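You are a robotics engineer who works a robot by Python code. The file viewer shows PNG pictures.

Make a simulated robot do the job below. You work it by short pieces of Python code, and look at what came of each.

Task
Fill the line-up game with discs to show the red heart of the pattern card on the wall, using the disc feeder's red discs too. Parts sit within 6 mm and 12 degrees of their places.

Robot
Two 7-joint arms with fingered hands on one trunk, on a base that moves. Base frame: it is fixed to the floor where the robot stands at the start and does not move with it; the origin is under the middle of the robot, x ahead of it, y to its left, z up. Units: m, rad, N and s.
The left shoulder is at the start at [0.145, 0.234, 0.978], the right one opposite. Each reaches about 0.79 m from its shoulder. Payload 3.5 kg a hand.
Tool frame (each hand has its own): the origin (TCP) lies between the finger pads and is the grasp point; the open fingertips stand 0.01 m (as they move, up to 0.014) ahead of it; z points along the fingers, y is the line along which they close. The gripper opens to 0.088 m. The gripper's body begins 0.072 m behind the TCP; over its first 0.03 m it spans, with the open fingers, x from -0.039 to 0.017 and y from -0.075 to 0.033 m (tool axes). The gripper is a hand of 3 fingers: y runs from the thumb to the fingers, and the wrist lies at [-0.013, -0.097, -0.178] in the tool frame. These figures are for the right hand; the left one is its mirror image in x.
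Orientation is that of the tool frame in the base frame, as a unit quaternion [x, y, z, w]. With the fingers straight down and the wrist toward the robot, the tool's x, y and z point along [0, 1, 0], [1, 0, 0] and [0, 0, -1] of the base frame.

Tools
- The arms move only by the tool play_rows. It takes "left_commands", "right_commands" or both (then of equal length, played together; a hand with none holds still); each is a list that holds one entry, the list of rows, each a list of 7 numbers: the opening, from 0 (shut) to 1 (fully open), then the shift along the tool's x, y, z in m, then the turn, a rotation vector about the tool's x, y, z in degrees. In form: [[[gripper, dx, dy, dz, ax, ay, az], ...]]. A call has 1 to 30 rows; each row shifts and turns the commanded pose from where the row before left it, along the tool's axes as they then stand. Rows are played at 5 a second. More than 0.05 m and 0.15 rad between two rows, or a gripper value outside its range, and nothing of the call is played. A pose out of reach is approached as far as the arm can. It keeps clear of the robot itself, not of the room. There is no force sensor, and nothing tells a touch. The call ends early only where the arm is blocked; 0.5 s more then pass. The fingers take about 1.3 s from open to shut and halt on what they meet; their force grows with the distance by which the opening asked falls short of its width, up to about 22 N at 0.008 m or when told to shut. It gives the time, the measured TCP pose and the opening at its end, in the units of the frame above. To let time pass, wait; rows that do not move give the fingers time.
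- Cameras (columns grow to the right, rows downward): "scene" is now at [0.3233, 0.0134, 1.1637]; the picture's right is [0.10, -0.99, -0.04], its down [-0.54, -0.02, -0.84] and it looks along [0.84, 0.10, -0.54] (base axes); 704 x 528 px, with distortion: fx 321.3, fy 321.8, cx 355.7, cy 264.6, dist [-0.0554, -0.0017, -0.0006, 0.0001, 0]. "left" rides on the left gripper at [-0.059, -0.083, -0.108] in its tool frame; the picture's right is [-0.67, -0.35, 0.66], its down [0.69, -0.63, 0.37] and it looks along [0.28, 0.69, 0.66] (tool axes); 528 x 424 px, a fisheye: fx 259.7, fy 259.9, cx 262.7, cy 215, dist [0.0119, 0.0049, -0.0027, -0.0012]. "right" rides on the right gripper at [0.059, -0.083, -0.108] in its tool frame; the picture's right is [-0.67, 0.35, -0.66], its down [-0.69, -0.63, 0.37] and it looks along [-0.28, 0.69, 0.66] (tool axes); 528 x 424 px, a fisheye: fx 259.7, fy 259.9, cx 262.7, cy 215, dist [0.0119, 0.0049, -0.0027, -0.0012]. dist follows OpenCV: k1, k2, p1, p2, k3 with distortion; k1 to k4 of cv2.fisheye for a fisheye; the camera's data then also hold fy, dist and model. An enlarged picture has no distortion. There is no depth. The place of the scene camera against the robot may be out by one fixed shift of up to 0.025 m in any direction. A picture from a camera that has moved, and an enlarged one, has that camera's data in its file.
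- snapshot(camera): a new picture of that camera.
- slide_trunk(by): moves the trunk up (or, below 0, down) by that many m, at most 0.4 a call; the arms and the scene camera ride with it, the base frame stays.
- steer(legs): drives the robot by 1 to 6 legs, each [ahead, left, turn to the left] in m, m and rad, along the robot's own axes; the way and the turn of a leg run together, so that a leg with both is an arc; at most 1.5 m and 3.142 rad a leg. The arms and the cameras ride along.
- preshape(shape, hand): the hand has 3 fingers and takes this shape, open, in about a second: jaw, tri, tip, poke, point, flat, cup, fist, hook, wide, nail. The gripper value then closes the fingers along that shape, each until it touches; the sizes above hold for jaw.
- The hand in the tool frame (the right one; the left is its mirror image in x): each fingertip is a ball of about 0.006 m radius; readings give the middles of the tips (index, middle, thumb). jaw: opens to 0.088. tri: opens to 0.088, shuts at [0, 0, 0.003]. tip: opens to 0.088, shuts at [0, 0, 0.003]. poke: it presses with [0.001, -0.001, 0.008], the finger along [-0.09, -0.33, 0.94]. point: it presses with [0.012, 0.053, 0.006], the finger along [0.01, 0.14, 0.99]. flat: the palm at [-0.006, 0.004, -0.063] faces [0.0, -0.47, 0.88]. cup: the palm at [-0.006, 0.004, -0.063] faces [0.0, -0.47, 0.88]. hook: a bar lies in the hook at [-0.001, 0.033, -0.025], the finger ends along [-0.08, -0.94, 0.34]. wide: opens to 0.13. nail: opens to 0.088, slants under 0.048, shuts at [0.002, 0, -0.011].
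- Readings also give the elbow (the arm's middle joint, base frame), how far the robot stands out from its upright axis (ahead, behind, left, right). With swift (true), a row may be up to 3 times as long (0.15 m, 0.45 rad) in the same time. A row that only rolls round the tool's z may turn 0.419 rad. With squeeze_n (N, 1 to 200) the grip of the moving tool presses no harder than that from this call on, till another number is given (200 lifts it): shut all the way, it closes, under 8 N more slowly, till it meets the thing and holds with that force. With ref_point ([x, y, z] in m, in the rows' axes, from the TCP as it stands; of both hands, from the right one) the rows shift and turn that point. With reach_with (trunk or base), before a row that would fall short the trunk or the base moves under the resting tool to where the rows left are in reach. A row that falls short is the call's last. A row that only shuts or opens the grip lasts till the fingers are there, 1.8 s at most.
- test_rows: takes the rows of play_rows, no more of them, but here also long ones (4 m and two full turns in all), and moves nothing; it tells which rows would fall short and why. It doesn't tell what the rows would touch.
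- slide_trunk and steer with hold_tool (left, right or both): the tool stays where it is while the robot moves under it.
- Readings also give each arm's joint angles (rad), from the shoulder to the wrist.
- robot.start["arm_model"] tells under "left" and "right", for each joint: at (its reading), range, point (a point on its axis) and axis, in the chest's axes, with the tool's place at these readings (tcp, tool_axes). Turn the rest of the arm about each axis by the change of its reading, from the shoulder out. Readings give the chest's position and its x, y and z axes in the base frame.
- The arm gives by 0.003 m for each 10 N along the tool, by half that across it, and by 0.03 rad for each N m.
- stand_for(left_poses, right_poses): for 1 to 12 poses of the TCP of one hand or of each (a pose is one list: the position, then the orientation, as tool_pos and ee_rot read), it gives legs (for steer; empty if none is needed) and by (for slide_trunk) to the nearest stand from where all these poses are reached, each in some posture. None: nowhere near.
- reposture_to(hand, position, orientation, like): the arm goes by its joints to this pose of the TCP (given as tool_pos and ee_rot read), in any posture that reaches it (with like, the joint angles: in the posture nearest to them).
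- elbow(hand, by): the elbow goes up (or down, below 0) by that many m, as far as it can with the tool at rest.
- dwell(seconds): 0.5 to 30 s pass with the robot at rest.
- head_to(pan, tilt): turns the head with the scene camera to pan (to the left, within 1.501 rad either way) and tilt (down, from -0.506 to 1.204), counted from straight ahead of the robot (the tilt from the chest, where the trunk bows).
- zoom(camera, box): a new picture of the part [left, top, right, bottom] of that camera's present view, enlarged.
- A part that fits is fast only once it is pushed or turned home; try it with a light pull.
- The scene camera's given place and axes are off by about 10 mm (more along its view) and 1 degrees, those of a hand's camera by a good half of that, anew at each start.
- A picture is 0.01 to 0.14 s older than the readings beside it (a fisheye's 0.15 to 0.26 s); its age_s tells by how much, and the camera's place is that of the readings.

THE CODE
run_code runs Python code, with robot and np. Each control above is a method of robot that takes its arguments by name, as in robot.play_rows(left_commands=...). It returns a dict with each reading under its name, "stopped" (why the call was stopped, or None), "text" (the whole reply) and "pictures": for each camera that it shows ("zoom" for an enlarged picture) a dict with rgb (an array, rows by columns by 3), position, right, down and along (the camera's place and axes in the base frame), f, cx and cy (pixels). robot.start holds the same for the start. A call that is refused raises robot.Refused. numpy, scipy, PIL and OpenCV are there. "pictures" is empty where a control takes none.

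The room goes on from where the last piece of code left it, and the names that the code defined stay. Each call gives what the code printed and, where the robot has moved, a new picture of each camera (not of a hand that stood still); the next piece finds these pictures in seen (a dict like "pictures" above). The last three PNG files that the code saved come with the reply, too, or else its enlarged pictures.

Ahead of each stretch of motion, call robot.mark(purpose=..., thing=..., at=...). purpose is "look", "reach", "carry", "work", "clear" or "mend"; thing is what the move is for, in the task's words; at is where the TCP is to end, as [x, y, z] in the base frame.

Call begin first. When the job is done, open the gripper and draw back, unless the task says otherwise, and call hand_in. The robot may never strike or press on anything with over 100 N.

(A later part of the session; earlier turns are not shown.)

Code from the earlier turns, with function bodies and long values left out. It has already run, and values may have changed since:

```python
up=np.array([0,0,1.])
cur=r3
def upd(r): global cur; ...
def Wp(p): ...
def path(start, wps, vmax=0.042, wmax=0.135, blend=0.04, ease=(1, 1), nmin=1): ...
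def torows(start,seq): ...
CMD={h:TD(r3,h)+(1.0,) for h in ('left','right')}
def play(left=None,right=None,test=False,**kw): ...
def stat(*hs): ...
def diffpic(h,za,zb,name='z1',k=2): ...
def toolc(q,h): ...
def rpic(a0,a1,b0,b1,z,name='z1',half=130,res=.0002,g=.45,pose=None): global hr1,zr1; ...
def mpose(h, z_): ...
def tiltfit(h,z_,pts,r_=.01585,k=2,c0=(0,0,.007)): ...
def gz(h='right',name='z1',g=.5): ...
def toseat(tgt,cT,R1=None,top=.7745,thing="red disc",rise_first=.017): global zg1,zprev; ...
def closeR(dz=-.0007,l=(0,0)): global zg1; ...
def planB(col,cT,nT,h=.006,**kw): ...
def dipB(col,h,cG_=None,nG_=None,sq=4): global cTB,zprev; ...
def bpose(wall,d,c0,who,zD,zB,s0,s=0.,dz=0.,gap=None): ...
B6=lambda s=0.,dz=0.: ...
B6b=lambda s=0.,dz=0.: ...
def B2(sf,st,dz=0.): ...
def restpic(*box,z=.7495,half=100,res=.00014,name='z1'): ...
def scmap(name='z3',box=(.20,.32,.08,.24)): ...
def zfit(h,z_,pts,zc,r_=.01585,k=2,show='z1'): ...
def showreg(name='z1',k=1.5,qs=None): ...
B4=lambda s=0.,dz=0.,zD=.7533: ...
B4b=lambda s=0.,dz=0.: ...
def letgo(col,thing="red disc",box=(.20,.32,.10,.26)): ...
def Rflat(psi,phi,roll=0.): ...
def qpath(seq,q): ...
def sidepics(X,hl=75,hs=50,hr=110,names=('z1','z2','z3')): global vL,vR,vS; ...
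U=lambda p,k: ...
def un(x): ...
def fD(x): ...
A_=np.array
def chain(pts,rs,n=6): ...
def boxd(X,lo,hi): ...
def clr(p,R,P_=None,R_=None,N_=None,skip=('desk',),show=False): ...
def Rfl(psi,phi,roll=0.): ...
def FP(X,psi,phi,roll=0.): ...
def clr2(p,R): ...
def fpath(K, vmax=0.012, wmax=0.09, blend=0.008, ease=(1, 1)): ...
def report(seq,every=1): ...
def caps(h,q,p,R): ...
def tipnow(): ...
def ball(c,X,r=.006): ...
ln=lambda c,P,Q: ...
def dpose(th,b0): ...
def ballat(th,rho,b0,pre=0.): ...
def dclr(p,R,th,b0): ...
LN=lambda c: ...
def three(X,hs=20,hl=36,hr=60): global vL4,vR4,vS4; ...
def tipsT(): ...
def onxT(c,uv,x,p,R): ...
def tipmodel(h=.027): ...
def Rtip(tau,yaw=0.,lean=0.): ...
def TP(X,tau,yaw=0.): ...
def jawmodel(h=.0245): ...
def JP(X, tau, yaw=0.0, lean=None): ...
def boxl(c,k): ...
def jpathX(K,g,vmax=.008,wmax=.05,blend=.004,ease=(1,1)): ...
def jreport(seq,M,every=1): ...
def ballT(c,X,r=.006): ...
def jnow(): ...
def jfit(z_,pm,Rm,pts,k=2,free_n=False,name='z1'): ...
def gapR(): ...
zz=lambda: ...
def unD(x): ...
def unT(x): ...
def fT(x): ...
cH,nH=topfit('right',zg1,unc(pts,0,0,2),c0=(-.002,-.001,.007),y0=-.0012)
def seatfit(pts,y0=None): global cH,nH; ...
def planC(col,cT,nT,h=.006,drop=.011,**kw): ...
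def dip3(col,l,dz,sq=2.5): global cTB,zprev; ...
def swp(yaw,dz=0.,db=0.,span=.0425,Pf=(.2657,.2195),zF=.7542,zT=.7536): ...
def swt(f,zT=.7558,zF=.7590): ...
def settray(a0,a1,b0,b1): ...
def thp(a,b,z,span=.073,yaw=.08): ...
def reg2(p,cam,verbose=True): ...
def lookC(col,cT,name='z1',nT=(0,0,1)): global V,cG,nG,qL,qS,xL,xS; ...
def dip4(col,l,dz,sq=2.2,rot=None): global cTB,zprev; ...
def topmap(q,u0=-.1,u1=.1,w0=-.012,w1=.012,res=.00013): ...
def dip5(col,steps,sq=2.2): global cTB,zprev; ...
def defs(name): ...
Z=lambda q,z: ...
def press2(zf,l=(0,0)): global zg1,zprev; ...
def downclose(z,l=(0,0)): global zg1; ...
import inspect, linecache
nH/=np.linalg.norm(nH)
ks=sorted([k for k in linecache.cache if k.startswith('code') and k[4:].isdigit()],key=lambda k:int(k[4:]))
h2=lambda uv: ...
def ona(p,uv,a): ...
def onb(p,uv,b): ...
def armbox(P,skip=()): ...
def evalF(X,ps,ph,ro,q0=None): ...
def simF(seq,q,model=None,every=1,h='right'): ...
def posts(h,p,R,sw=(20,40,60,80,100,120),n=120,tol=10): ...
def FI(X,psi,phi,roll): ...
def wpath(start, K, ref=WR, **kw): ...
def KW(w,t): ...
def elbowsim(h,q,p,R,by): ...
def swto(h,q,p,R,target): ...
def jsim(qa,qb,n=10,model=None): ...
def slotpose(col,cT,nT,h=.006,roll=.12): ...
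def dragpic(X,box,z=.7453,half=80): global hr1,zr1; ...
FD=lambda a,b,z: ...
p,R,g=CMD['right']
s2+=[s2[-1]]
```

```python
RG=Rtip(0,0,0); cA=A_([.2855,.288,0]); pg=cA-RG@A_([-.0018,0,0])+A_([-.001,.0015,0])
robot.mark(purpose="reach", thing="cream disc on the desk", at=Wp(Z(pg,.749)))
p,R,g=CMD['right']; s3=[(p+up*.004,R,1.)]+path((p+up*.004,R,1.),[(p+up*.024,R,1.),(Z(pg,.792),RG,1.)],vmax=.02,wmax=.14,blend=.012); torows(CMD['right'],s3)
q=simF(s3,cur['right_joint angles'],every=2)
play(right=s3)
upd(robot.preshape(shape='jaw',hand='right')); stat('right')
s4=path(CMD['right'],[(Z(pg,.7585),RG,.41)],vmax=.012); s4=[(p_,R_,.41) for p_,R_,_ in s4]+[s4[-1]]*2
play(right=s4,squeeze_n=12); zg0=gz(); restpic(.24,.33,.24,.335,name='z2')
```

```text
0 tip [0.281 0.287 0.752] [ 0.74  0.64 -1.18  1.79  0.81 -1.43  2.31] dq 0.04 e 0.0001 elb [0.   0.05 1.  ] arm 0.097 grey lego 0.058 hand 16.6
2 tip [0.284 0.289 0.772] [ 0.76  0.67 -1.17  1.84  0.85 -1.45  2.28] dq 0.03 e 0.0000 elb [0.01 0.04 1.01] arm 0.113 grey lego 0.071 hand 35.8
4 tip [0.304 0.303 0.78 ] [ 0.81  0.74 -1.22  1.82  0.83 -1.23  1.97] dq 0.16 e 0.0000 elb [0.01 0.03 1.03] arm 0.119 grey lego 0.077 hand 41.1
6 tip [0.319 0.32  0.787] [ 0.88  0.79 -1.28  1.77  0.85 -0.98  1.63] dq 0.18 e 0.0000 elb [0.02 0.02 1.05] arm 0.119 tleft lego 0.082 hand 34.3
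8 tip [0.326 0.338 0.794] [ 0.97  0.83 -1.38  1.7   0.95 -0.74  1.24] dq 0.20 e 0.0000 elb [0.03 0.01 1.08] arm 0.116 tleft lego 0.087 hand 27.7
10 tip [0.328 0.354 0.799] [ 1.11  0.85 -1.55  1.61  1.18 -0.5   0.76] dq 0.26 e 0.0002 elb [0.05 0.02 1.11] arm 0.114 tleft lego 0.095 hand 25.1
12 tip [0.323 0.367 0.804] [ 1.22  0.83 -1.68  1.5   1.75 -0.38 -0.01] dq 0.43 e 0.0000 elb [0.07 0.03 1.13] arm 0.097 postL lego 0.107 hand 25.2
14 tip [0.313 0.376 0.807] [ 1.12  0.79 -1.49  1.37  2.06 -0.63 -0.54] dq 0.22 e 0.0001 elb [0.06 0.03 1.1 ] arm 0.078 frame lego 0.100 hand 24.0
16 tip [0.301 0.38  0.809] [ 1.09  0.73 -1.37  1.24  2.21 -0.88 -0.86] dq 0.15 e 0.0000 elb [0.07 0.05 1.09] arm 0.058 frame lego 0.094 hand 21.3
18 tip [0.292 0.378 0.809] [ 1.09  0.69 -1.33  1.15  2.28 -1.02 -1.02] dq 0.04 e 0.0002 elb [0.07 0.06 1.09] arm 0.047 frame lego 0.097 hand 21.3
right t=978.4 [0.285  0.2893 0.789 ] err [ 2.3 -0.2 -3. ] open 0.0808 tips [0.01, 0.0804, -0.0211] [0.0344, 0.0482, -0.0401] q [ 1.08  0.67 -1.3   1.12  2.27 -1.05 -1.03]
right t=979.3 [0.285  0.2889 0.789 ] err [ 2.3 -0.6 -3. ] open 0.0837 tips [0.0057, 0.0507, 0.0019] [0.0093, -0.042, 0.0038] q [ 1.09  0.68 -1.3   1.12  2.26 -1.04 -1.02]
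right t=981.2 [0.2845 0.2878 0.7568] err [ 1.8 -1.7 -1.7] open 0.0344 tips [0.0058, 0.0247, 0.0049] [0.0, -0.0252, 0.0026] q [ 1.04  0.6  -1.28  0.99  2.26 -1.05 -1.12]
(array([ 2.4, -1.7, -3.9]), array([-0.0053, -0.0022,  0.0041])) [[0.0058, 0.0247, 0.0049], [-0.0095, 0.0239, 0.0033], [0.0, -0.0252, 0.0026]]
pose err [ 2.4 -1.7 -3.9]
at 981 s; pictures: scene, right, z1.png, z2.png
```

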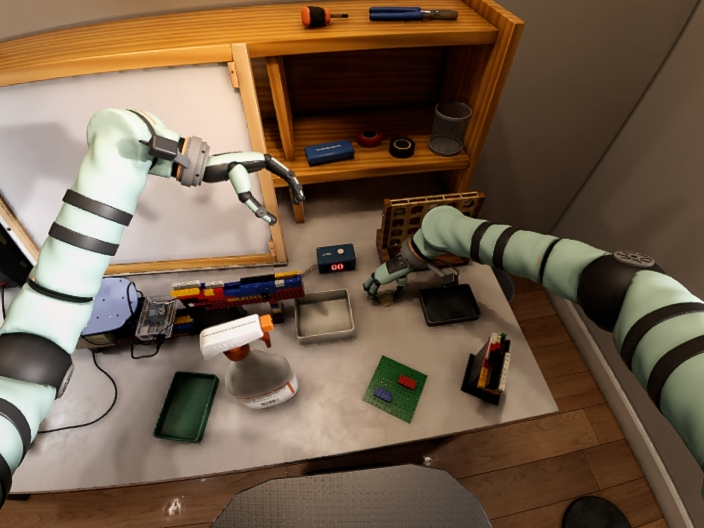

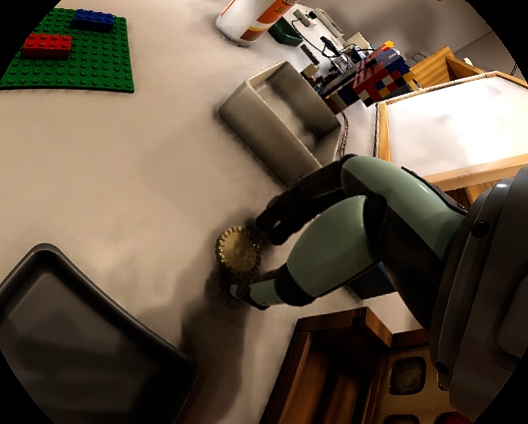

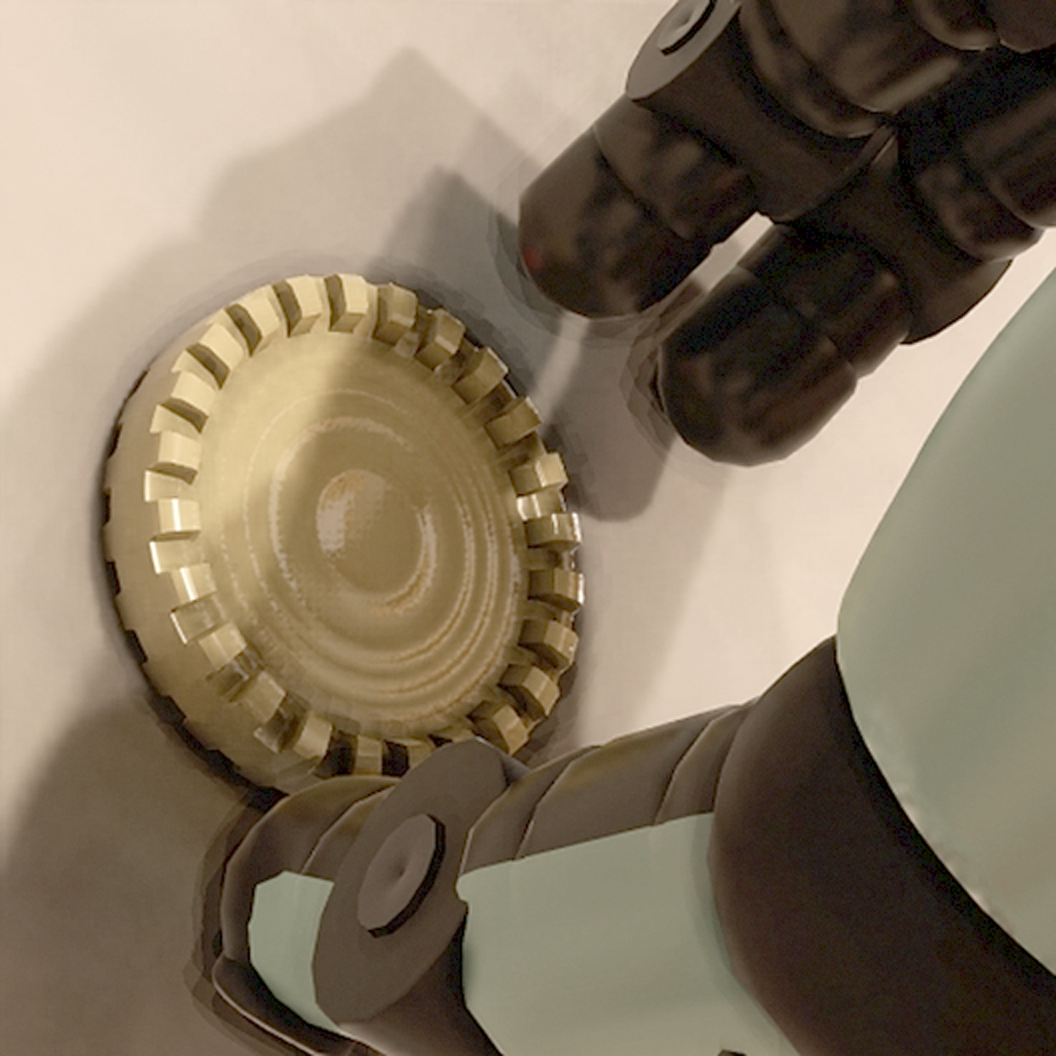

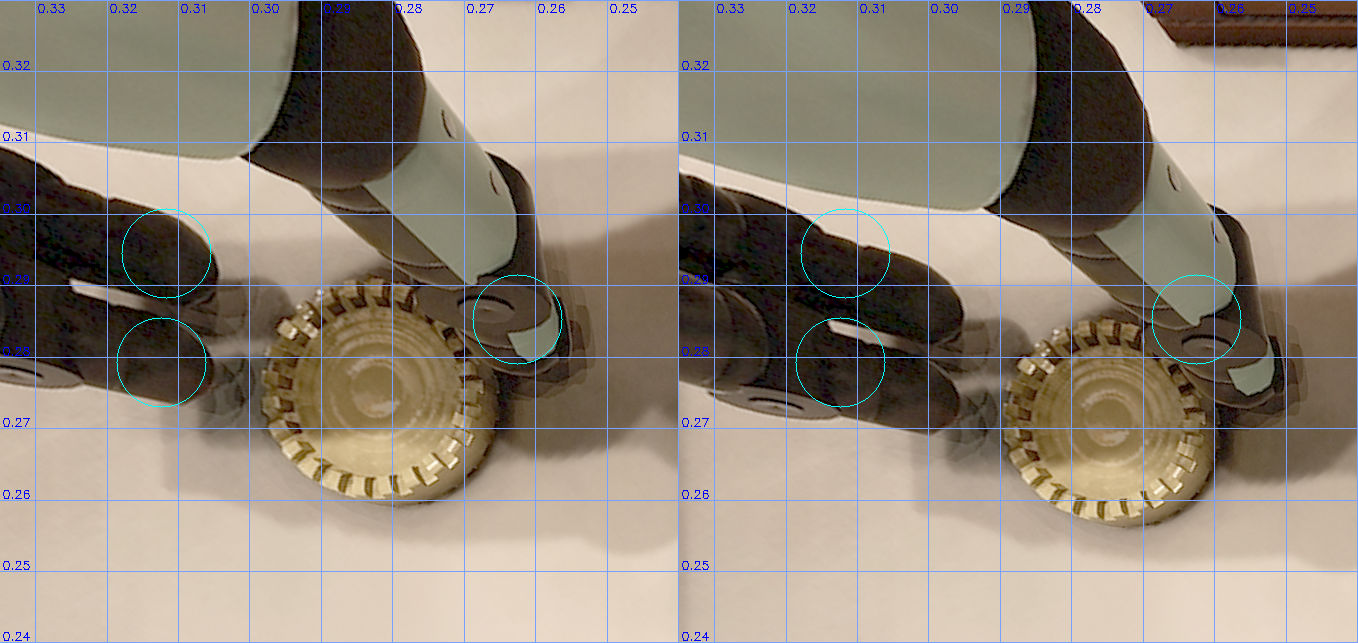

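```python
pts=[(160,455),(170,400),(192,352),(228,310),(275,285),(330,275),(385,285),(435,310),(485,348),(527,398),(560,455),(578,520),(582,580),(575,645),(555,705),(522,745),(160,520),(177,598),(208,662),(255,718),(308,757)]
cT,nT=tiltfit('right',zg0,pts,c0=(0,0,.014)); cT2=zfit('right',zg0,pts,.7432); print(mpose('right',zg0)[0]); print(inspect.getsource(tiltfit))
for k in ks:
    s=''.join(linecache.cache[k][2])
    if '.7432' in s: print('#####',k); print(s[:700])
```

```text
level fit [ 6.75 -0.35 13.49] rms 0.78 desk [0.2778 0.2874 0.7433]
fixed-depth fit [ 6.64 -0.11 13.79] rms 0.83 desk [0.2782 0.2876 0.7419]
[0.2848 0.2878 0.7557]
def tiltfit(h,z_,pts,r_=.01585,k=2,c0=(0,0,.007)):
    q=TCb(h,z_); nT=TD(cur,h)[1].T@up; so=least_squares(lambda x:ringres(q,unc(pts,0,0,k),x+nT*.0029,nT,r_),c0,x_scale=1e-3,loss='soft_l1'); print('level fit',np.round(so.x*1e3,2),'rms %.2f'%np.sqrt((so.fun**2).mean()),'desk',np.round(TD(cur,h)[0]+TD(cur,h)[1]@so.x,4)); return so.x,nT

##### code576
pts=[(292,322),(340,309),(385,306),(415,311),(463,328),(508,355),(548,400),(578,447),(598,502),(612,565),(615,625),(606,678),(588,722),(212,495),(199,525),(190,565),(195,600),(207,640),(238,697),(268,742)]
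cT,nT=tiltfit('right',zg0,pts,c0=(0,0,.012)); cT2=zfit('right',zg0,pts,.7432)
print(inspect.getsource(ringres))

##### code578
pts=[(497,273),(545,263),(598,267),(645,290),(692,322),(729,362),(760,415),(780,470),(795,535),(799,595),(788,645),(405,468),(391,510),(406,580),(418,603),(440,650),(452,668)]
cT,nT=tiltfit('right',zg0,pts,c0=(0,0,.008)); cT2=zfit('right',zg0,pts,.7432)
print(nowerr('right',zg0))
at 981 s; pictures: z1.png
```

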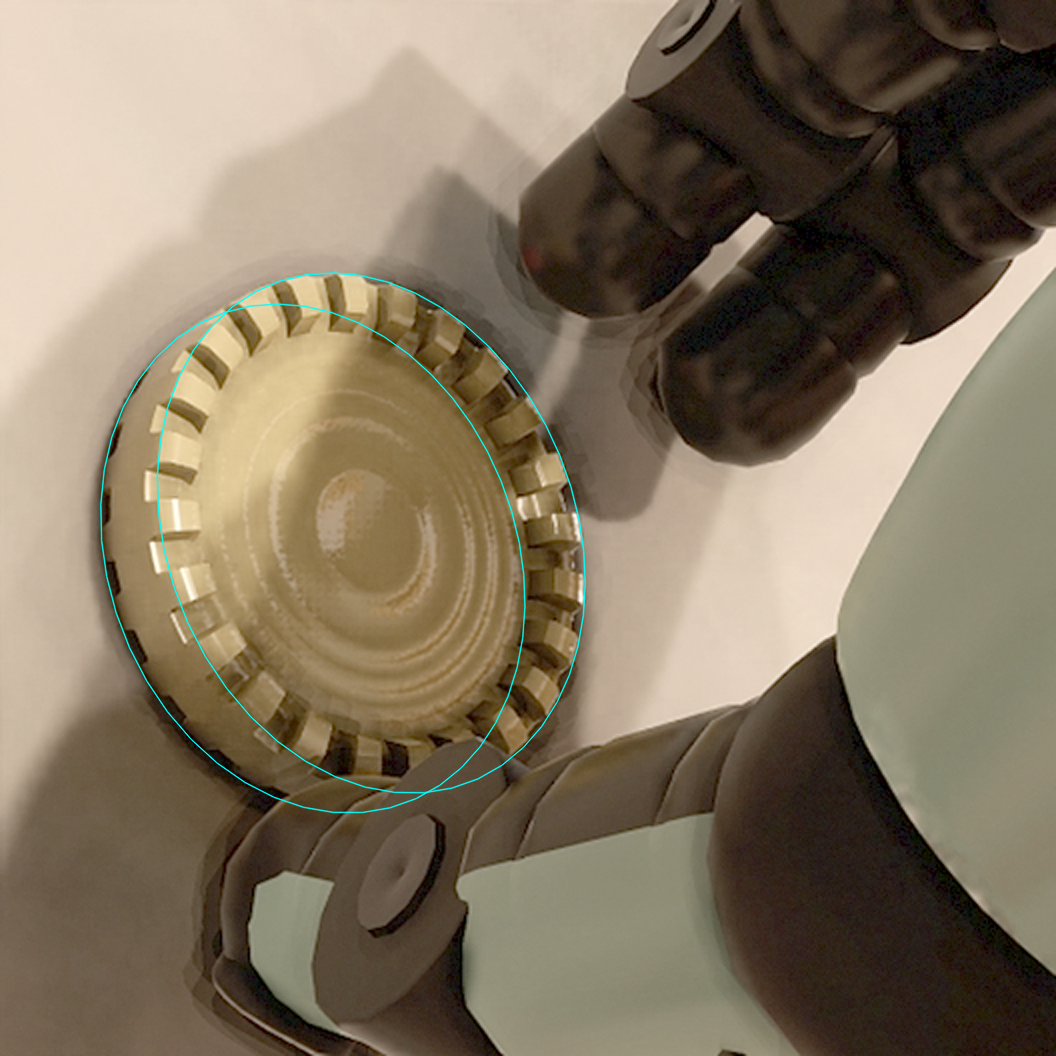

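```python
p,R,g=CMD['right']; pg=p+A_([-.0092,-.0002,0])
play(right=[(Z(p+A_([-.005,0,0]),.7578),R,g),(Z(pg,.7562),R,g),(Z(pg,.754),R,g),(Z(pg,.7526),R,g),(Z(pg,.7524),R,g),(Z(pg,.7524),R,g)],squeeze_n=2); zg0=gz(); print(mpose('right',zg0)[0])
```

```text
right t=982.5 [0.274  0.2872 0.7493] err [ 0.5 -2.1 -3.1] open 0.0364 tips [0.0058, 0.0247, 0.0049] [-0.0009, -0.0246, 0.0017] q [ 1.01  0.62 -1.28  1.03  2.24 -1.02 -1.11]
(array([ 1.5, -2.3, -3.8]), array([-0.0036, -0.0038,  0.004 ])) [[0.0058, 0.0247, 0.0049], [-0.0095, 0.0239, 0.0033], [-0.0009, -0.0246, 0.0017]]
[0.2745 0.2871 0.749 ]
at 983 s; pictures: scene, right, z1.png
```

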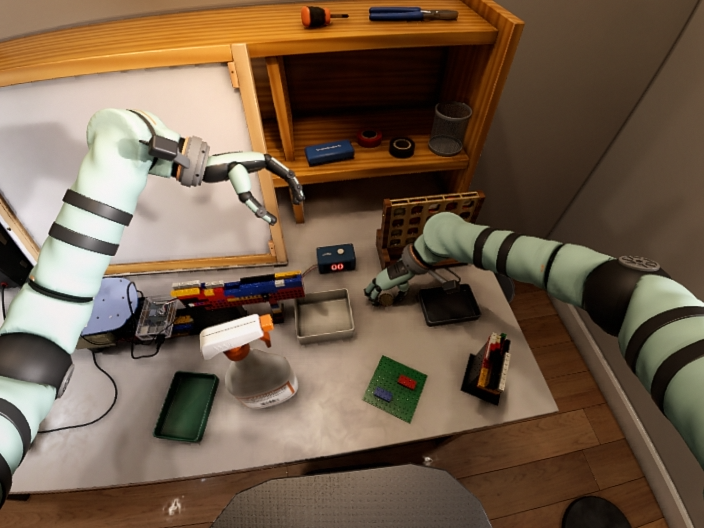

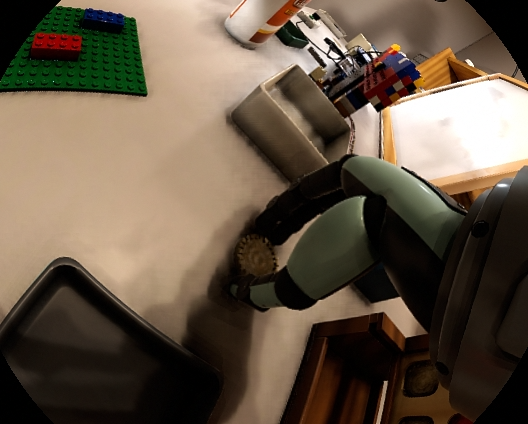

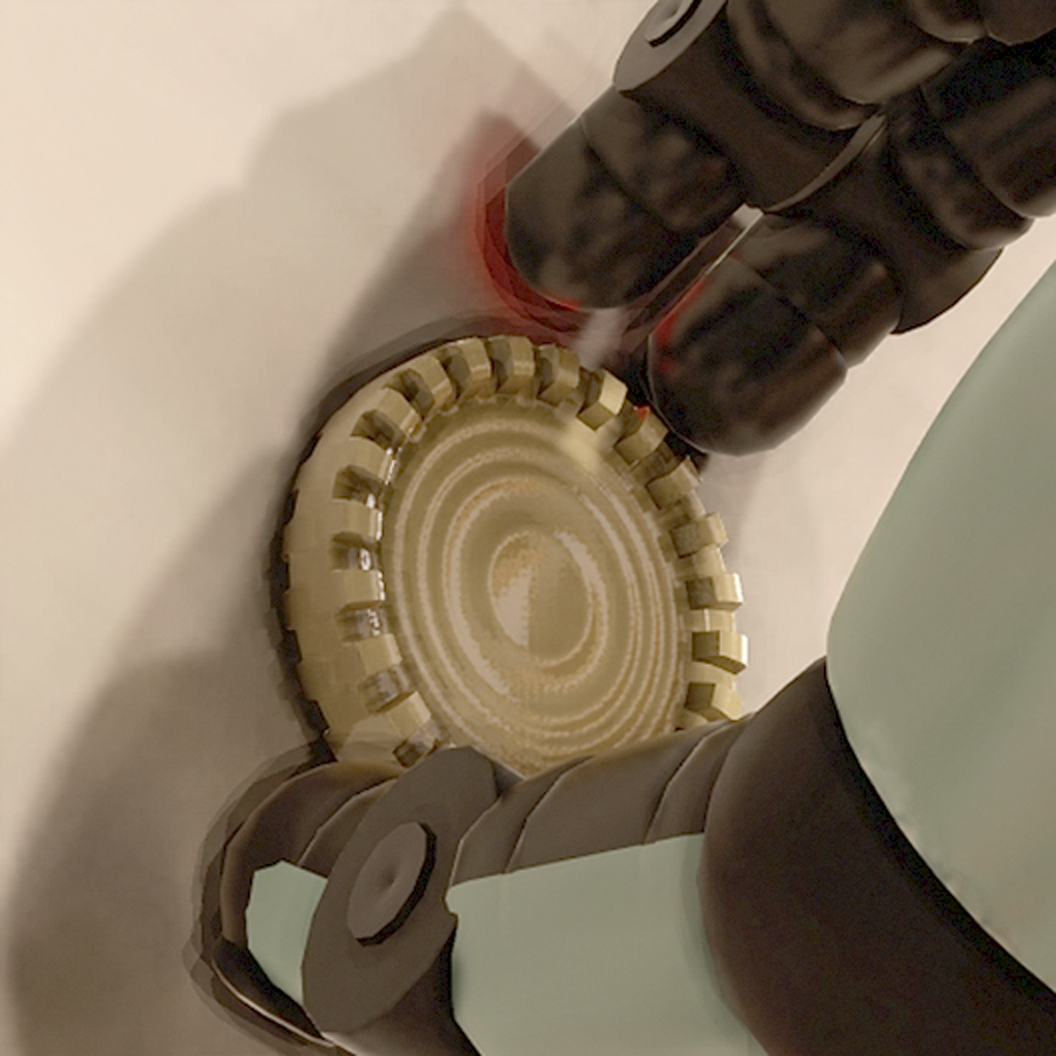

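```python
pts=[(340,590),(339,520),(352,455),(378,405),(418,362),(465,341),(520,337),(568,350),(615,378),(660,418),(696,465),(723,522),(741,585),(746,650),(741,712),(352,660),(385,725)]
cT,nT=tiltfit('right',zg0,pts,c0=(0,0,.008)); cT2=zfit('right',zg0,pts,.7432)
```

```text
level fit [-2.61 -1.27  5.87] rms 0.79 desk [0.2766 0.286  0.7434]
fixed-depth fit [-3.15 -0.22  7.06] rms 1.22 desk [0.2777 0.2869 0.7419]
at 983 s; pictures: z1.png
```

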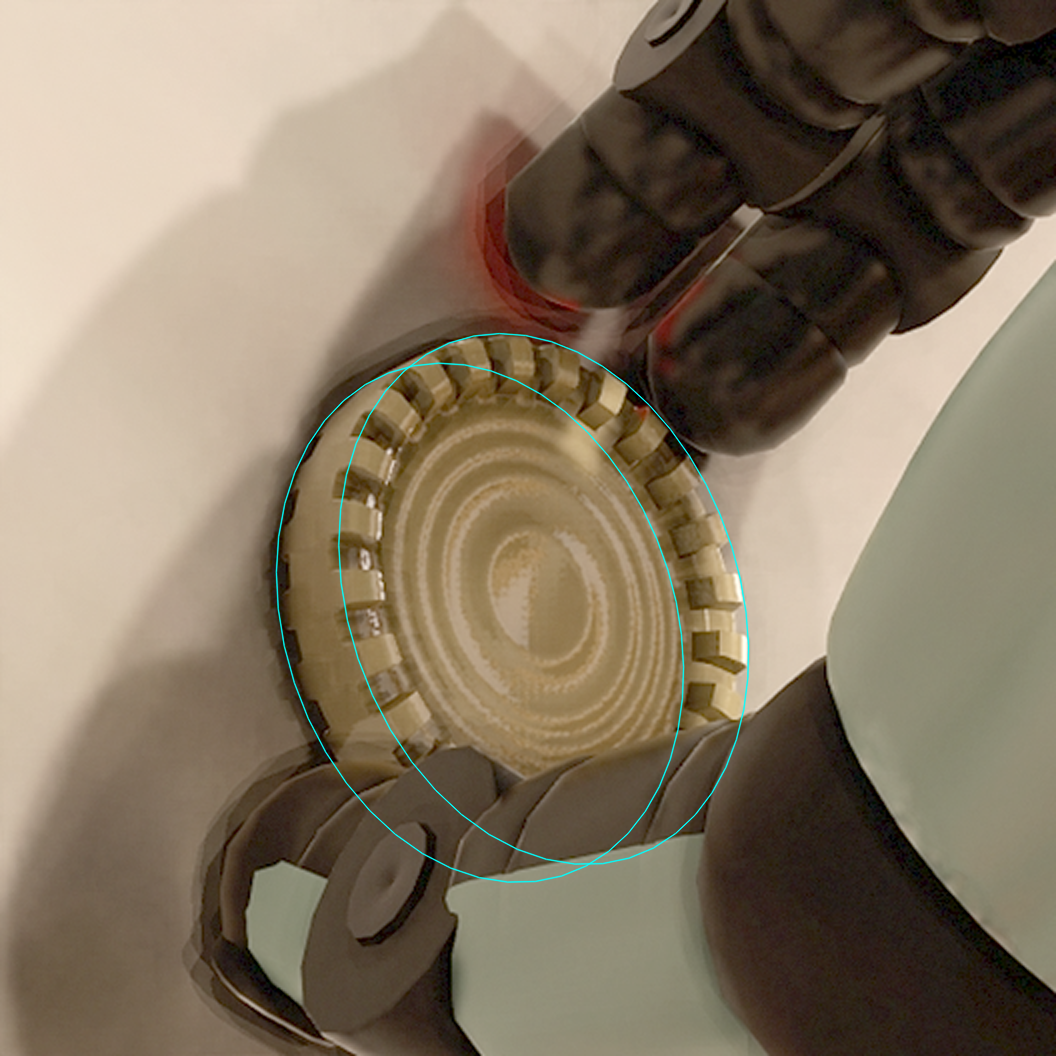

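```python
p,R,g=CMD['right']; pg=p+A_([.0007,0,0])
play(right=[(pg,R,g)]+[(pg,R,0)]*5,squeeze_n=2); zg1=gz(); print(gapR())
```

```text
right t=984.0 [0.2729 0.2871 0.7502] err [-1.3 -2.2 -2.2] open 0.0253 tips [0.0044, 0.0183, 0.0036] [0.0, -0.0225, 0.0025] q [ 1.01  0.62 -1.28  1.03  2.24 -1.02 -1.11]
(array([ 1. , -3.6, -3.5]), array([-0.0033, -0.0016,  0.0034])) [[0.0044, 0.0183, 0.0036], [-0.0087, 0.0191, 0.0039], [0.0, -0.0225, 0.0025]]
0.0408
at 984 s; pictures: scene, right, z1.png
```

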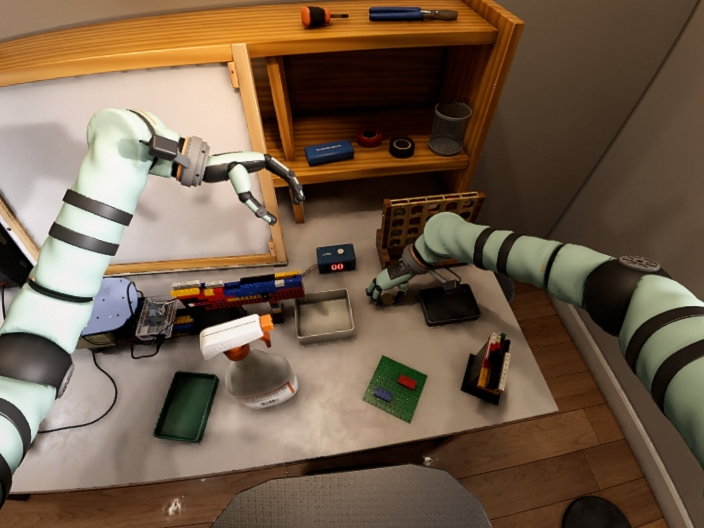

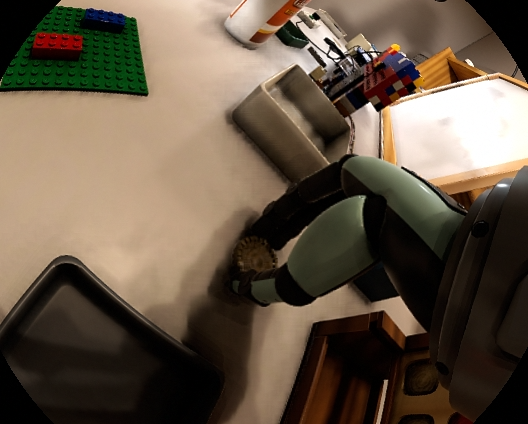

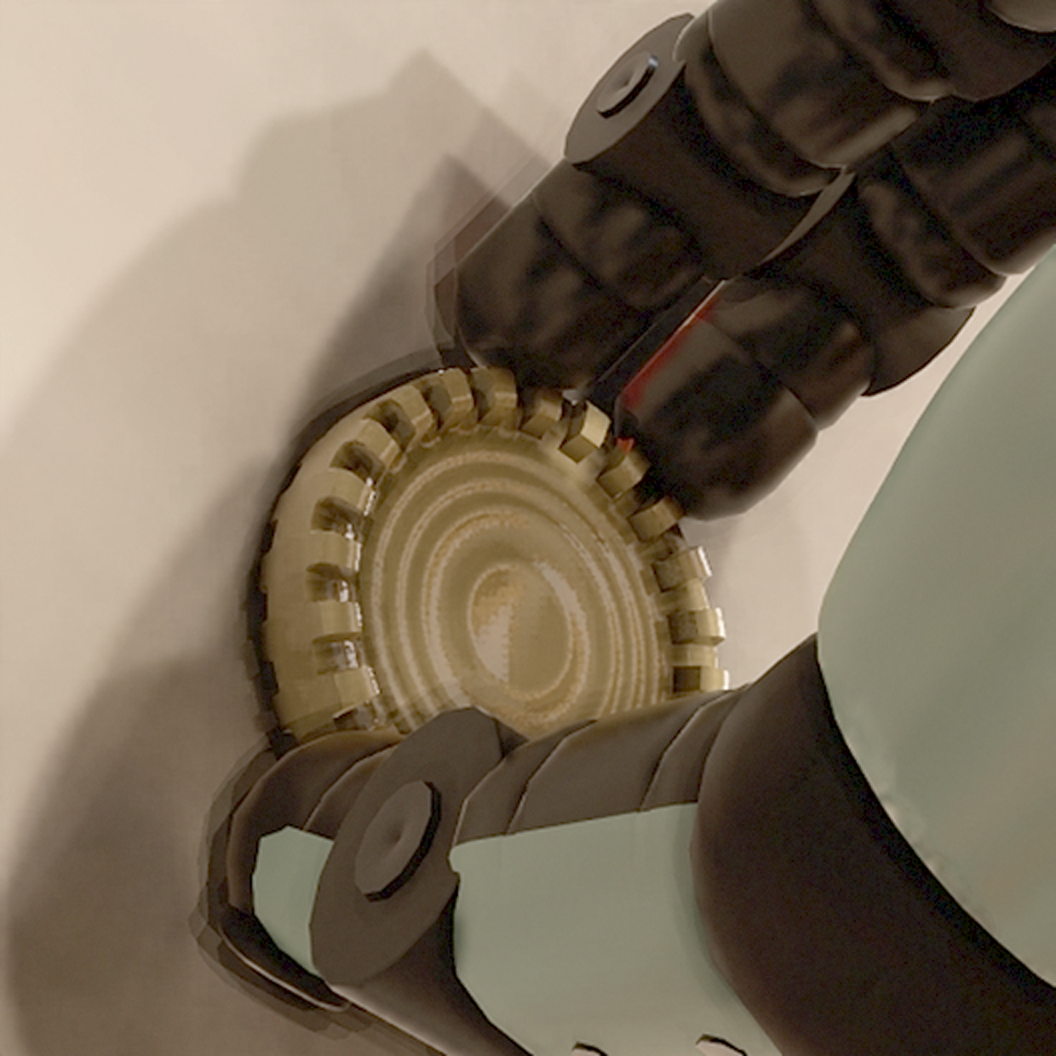

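```python
toseat((.2668,.2168),(-.0022,-.001),R1=Rtip(0,0,0),top=.7780,thing="cream disc",rise_first=.016)
rpic(.225,.305,.165,.265,.7595,half=90,res=.00013); print(gapR(),cur['right_fingertips'])
```

```text
[[0.2742, 0.2893, 0.7539], [0.2742, 0.2893, 0.7564], [0.2737, 0.2857, 0.7609], [0.2729, 0.2793, 0.7691], [0.2719, 0.2719, 0.7756], [0.2705, 0.262, 0.7768], [0.2691, 0.2516, 0.7771], [0.2677, 0.2412, 0.7774], [0.2663, 0.2308, 0.7776], [0.2651, 0.2213, 0.7779], [0.2646, 0.2178, 0.778]]
right 11 rows lego 0.050 margin 0.55 dq 0.04 err 0.0002 [ 0.98  0.82 -1.24  1.18  2.31 -1.09 -1.13] elbow [0.04 0.02 1.08]
right t=986.7 [0.2659 0.2134 0.7756] err [ 1.3 -4.4 -2.4] open 0.0247 tips [0.0044, 0.0183, 0.0036] [-0.0001, -0.0203, 0.003] q [ 0.98  0.81 -1.24  1.15  2.32 -1.1  -1.15]
pose err [ 1.4 -4.4 -3.6]
0.038599999999999995 [[0.0044, 0.0183, 0.0036], [-0.0087, 0.0191, 0.0039], [-0.0001, -0.0203, 0.003]]
at 987 s; pictures: scene, right, z2.png, z1.png
```

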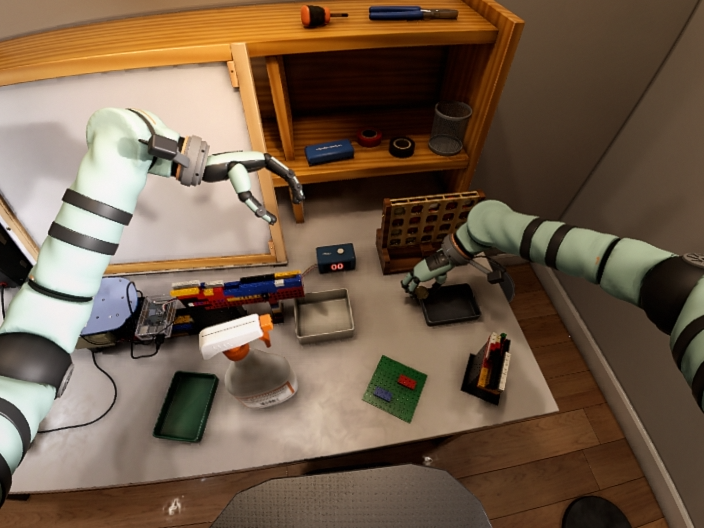

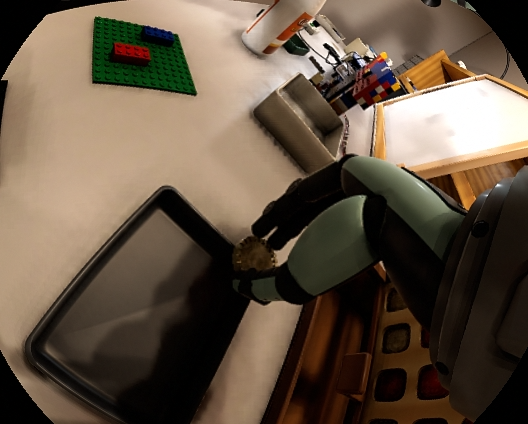

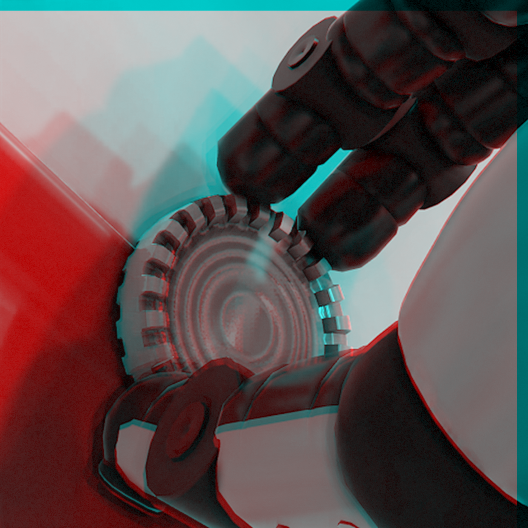

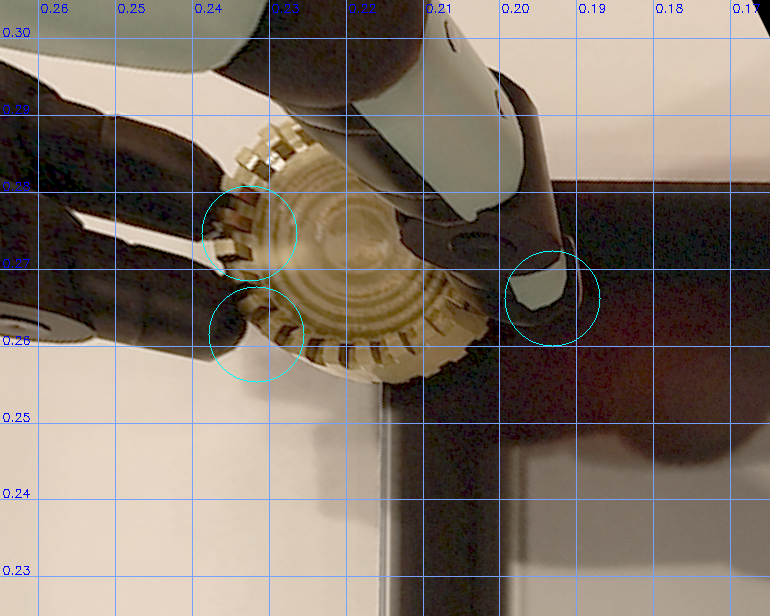

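```python
p,R,_=CMD['right']; zprev=zg1; p=p+A_([0,.0010,0])
play(right=[(Z(p,z_),R,0) for z_ in (.7747,.7724,.7709,.7697,.7691,.7691,.7691)],squeeze_n=2); zg1=gz(); diffpic('right',zprev,zg1,'z2',k=1); print(gapR())
```

```text
right t=988.1 [0.266  0.216  0.7665] err [ 1.4 -2.8 -2.6] open 0.0255 tips [0.0048, 0.0168, 0.0022] [-0.0002, -0.0206, 0.003] q [ 0.97  0.79 -1.24  1.12  2.32 -1.1  -1.17]
(array([ 1.2, -2.7, -3. ]), array([-0.0025, -0.0016,  0.0051])) [[0.0048, 0.0168, 0.0022], [-0.0104, 0.0188, 0.0032], [-0.0002, -0.0206, 0.003]]
0.0374
at 988 s; pictures: scene, right, z1.png, z2.png
```

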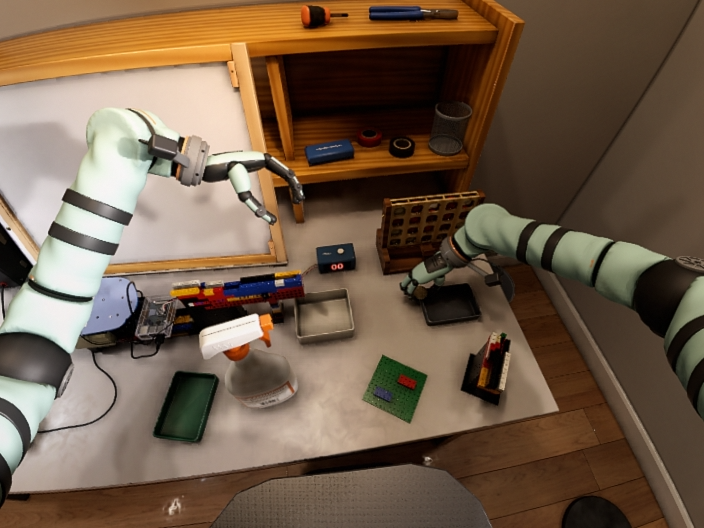

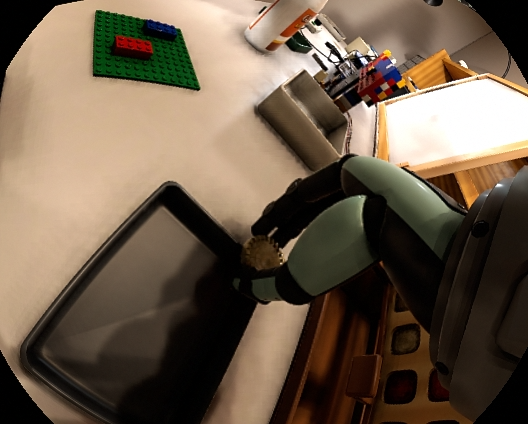

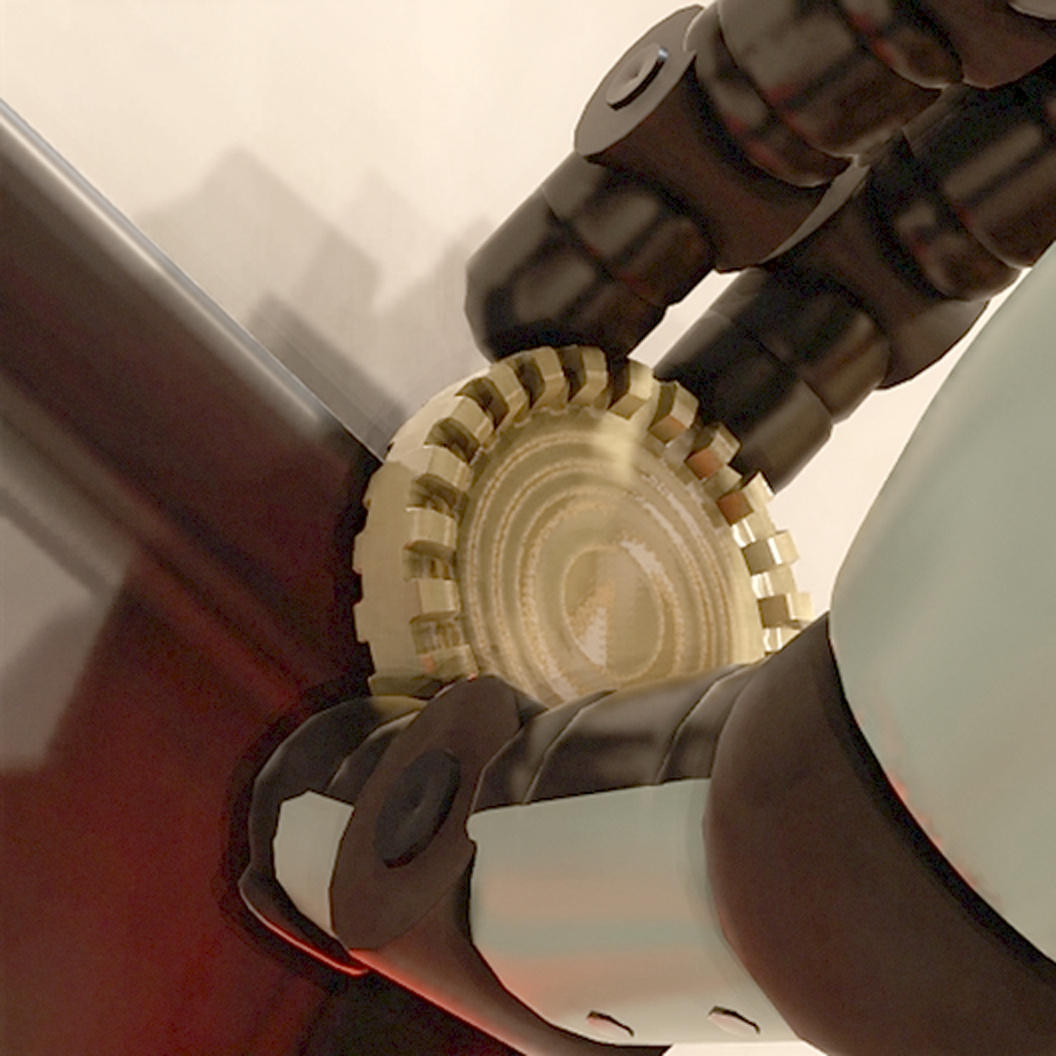

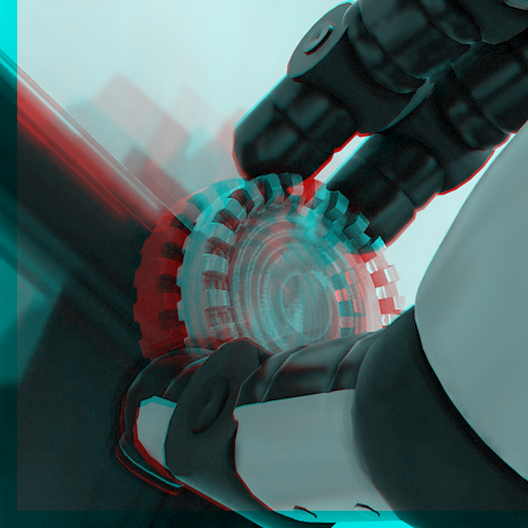

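```python
pts=[(503,362),(550,347),(600,348),(650,368),(694,398),(735,438),(770,490),(795,550),(809,610),(465,397),(432,445),(418,470),(410,520),(411,585),(420,640)]
seatfit(pts,-.0003); print(cH,nH); cH1,nH1=cH.copy(),nH.copy(); seatfit(pts,-.0020); seatfit(pts,-.0012)
```

```text
circle through balls [-5.26 -0.89 20.35]
disc in tool [-5.76 -0.28  3.4 ] [ 0.002 -0.016 -1.   ] r 15.84 rms 0.65
ball heights over top [-2.  -3.  -2.2] radii [20.1 19.6 21.1]
[-0.0058 -0.0003  0.0034] [ 0.0021 -0.0164 -0.9999]
circle through balls [-5.26 -0.89 20.35]
disc in tool [-4.79 -1.96  1.54] [-0.008 -0.008 -1.   ] r 15.80 rms 0.71
ball heights over top [-3.8 -4.7 -4.2] radii [21.1 21.5 19.2]
circle through balls [-5.26 -0.89 20.35]
disc in tool [-5.25 -1.17  2.42] [-0.004 -0.012 -1.   ] r 15.82 rms 0.68
ball heights over top [-2.9 -3.9 -3.3] radii [20.6 20.6 20.1]
at 988 s; pictures: z1.png
```

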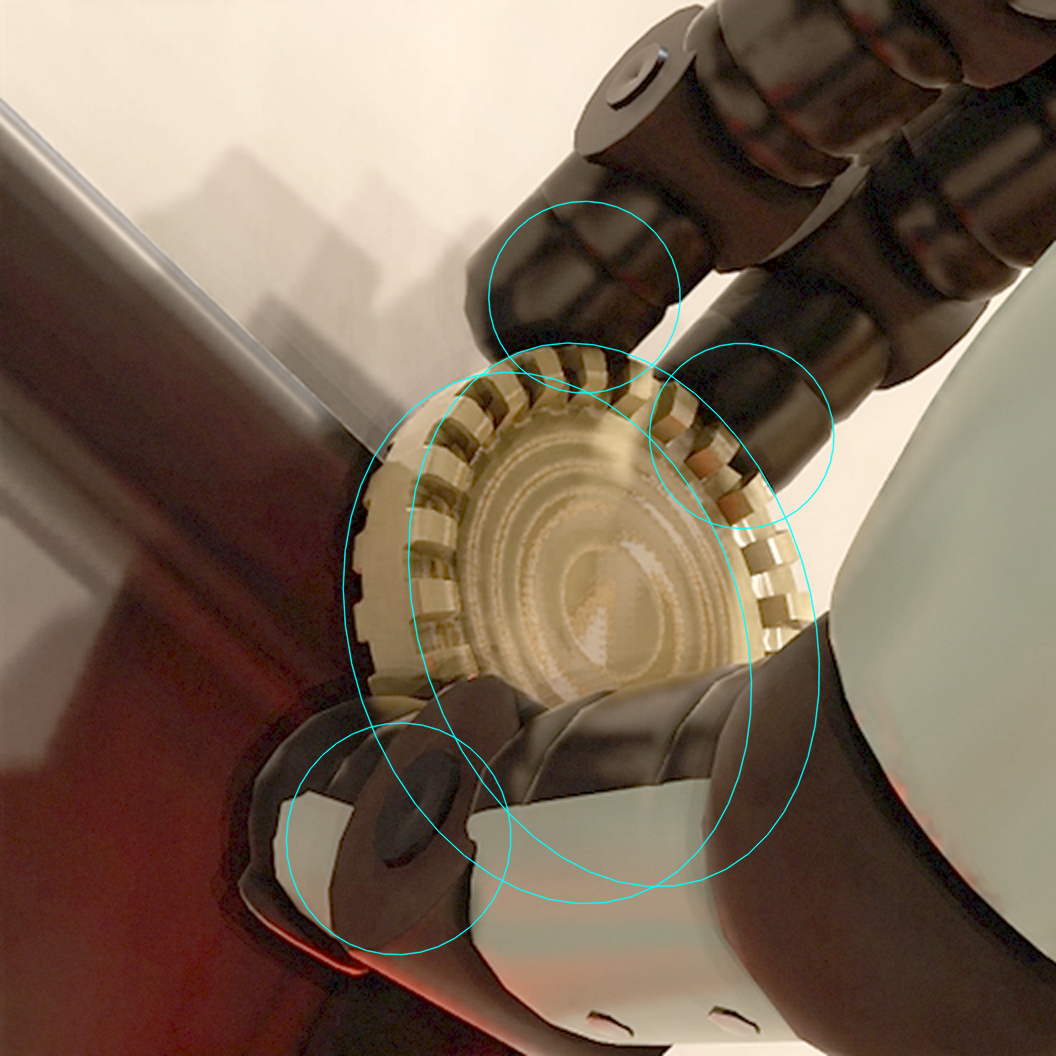

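```python
p,R,_=CMD['right']; p1=p+A_([-.0005,-.0048,0])
robot.mark(purpose="mend", thing="cream disc, off-centre in the fingers, gripped anew on the tray's corner", at=Wp(Z(p1+A_([.004,0,0]),.7675)))
play(right=[(Z(p,.7712),R,0),(Z((p+p1)/2,.7725),R,0),(Z(p1,.7718),R,0),(Z(p1,.7702),R,0),(Z(p1,.7696),R,0),(Z(p1,.7696),R,0),(Z(p1,.7696),R,0)],squeeze_n=2)
zprev=zg1; zg1=gz(name='z3'); diffpic('right',zprev,zg1,'z2',k=1); rpic(.225,.305,.165,.265,.7595,half=90,res=.00013); print(mpose('right',zg1)[0])
```

```text
right t=989.6 [0.2673 0.2119 0.7678] err [ 3.2 -2.1 -1.8] open 0.0255 tips [0.0048, 0.0168, 0.0022] [-0.0002, -0.0206, 0.003] q [ 0.97  0.8  -1.23  1.12  2.32 -1.11 -1.18]
(array([ 3.1, -2.5, -4. ]), array([-0.0035, -0.0015,  0.0029])) [[0.0048, 0.0168, 0.0022], [-0.0104, 0.0188, 0.0032], [-0.0002, -0.0206, 0.003]]
pose err [ 3.1 -2.3 -2.9]
[0.2672 0.2117 0.7667]
at 990 s; pictures: scene, right, z3.png, z2.png, z1.png
```

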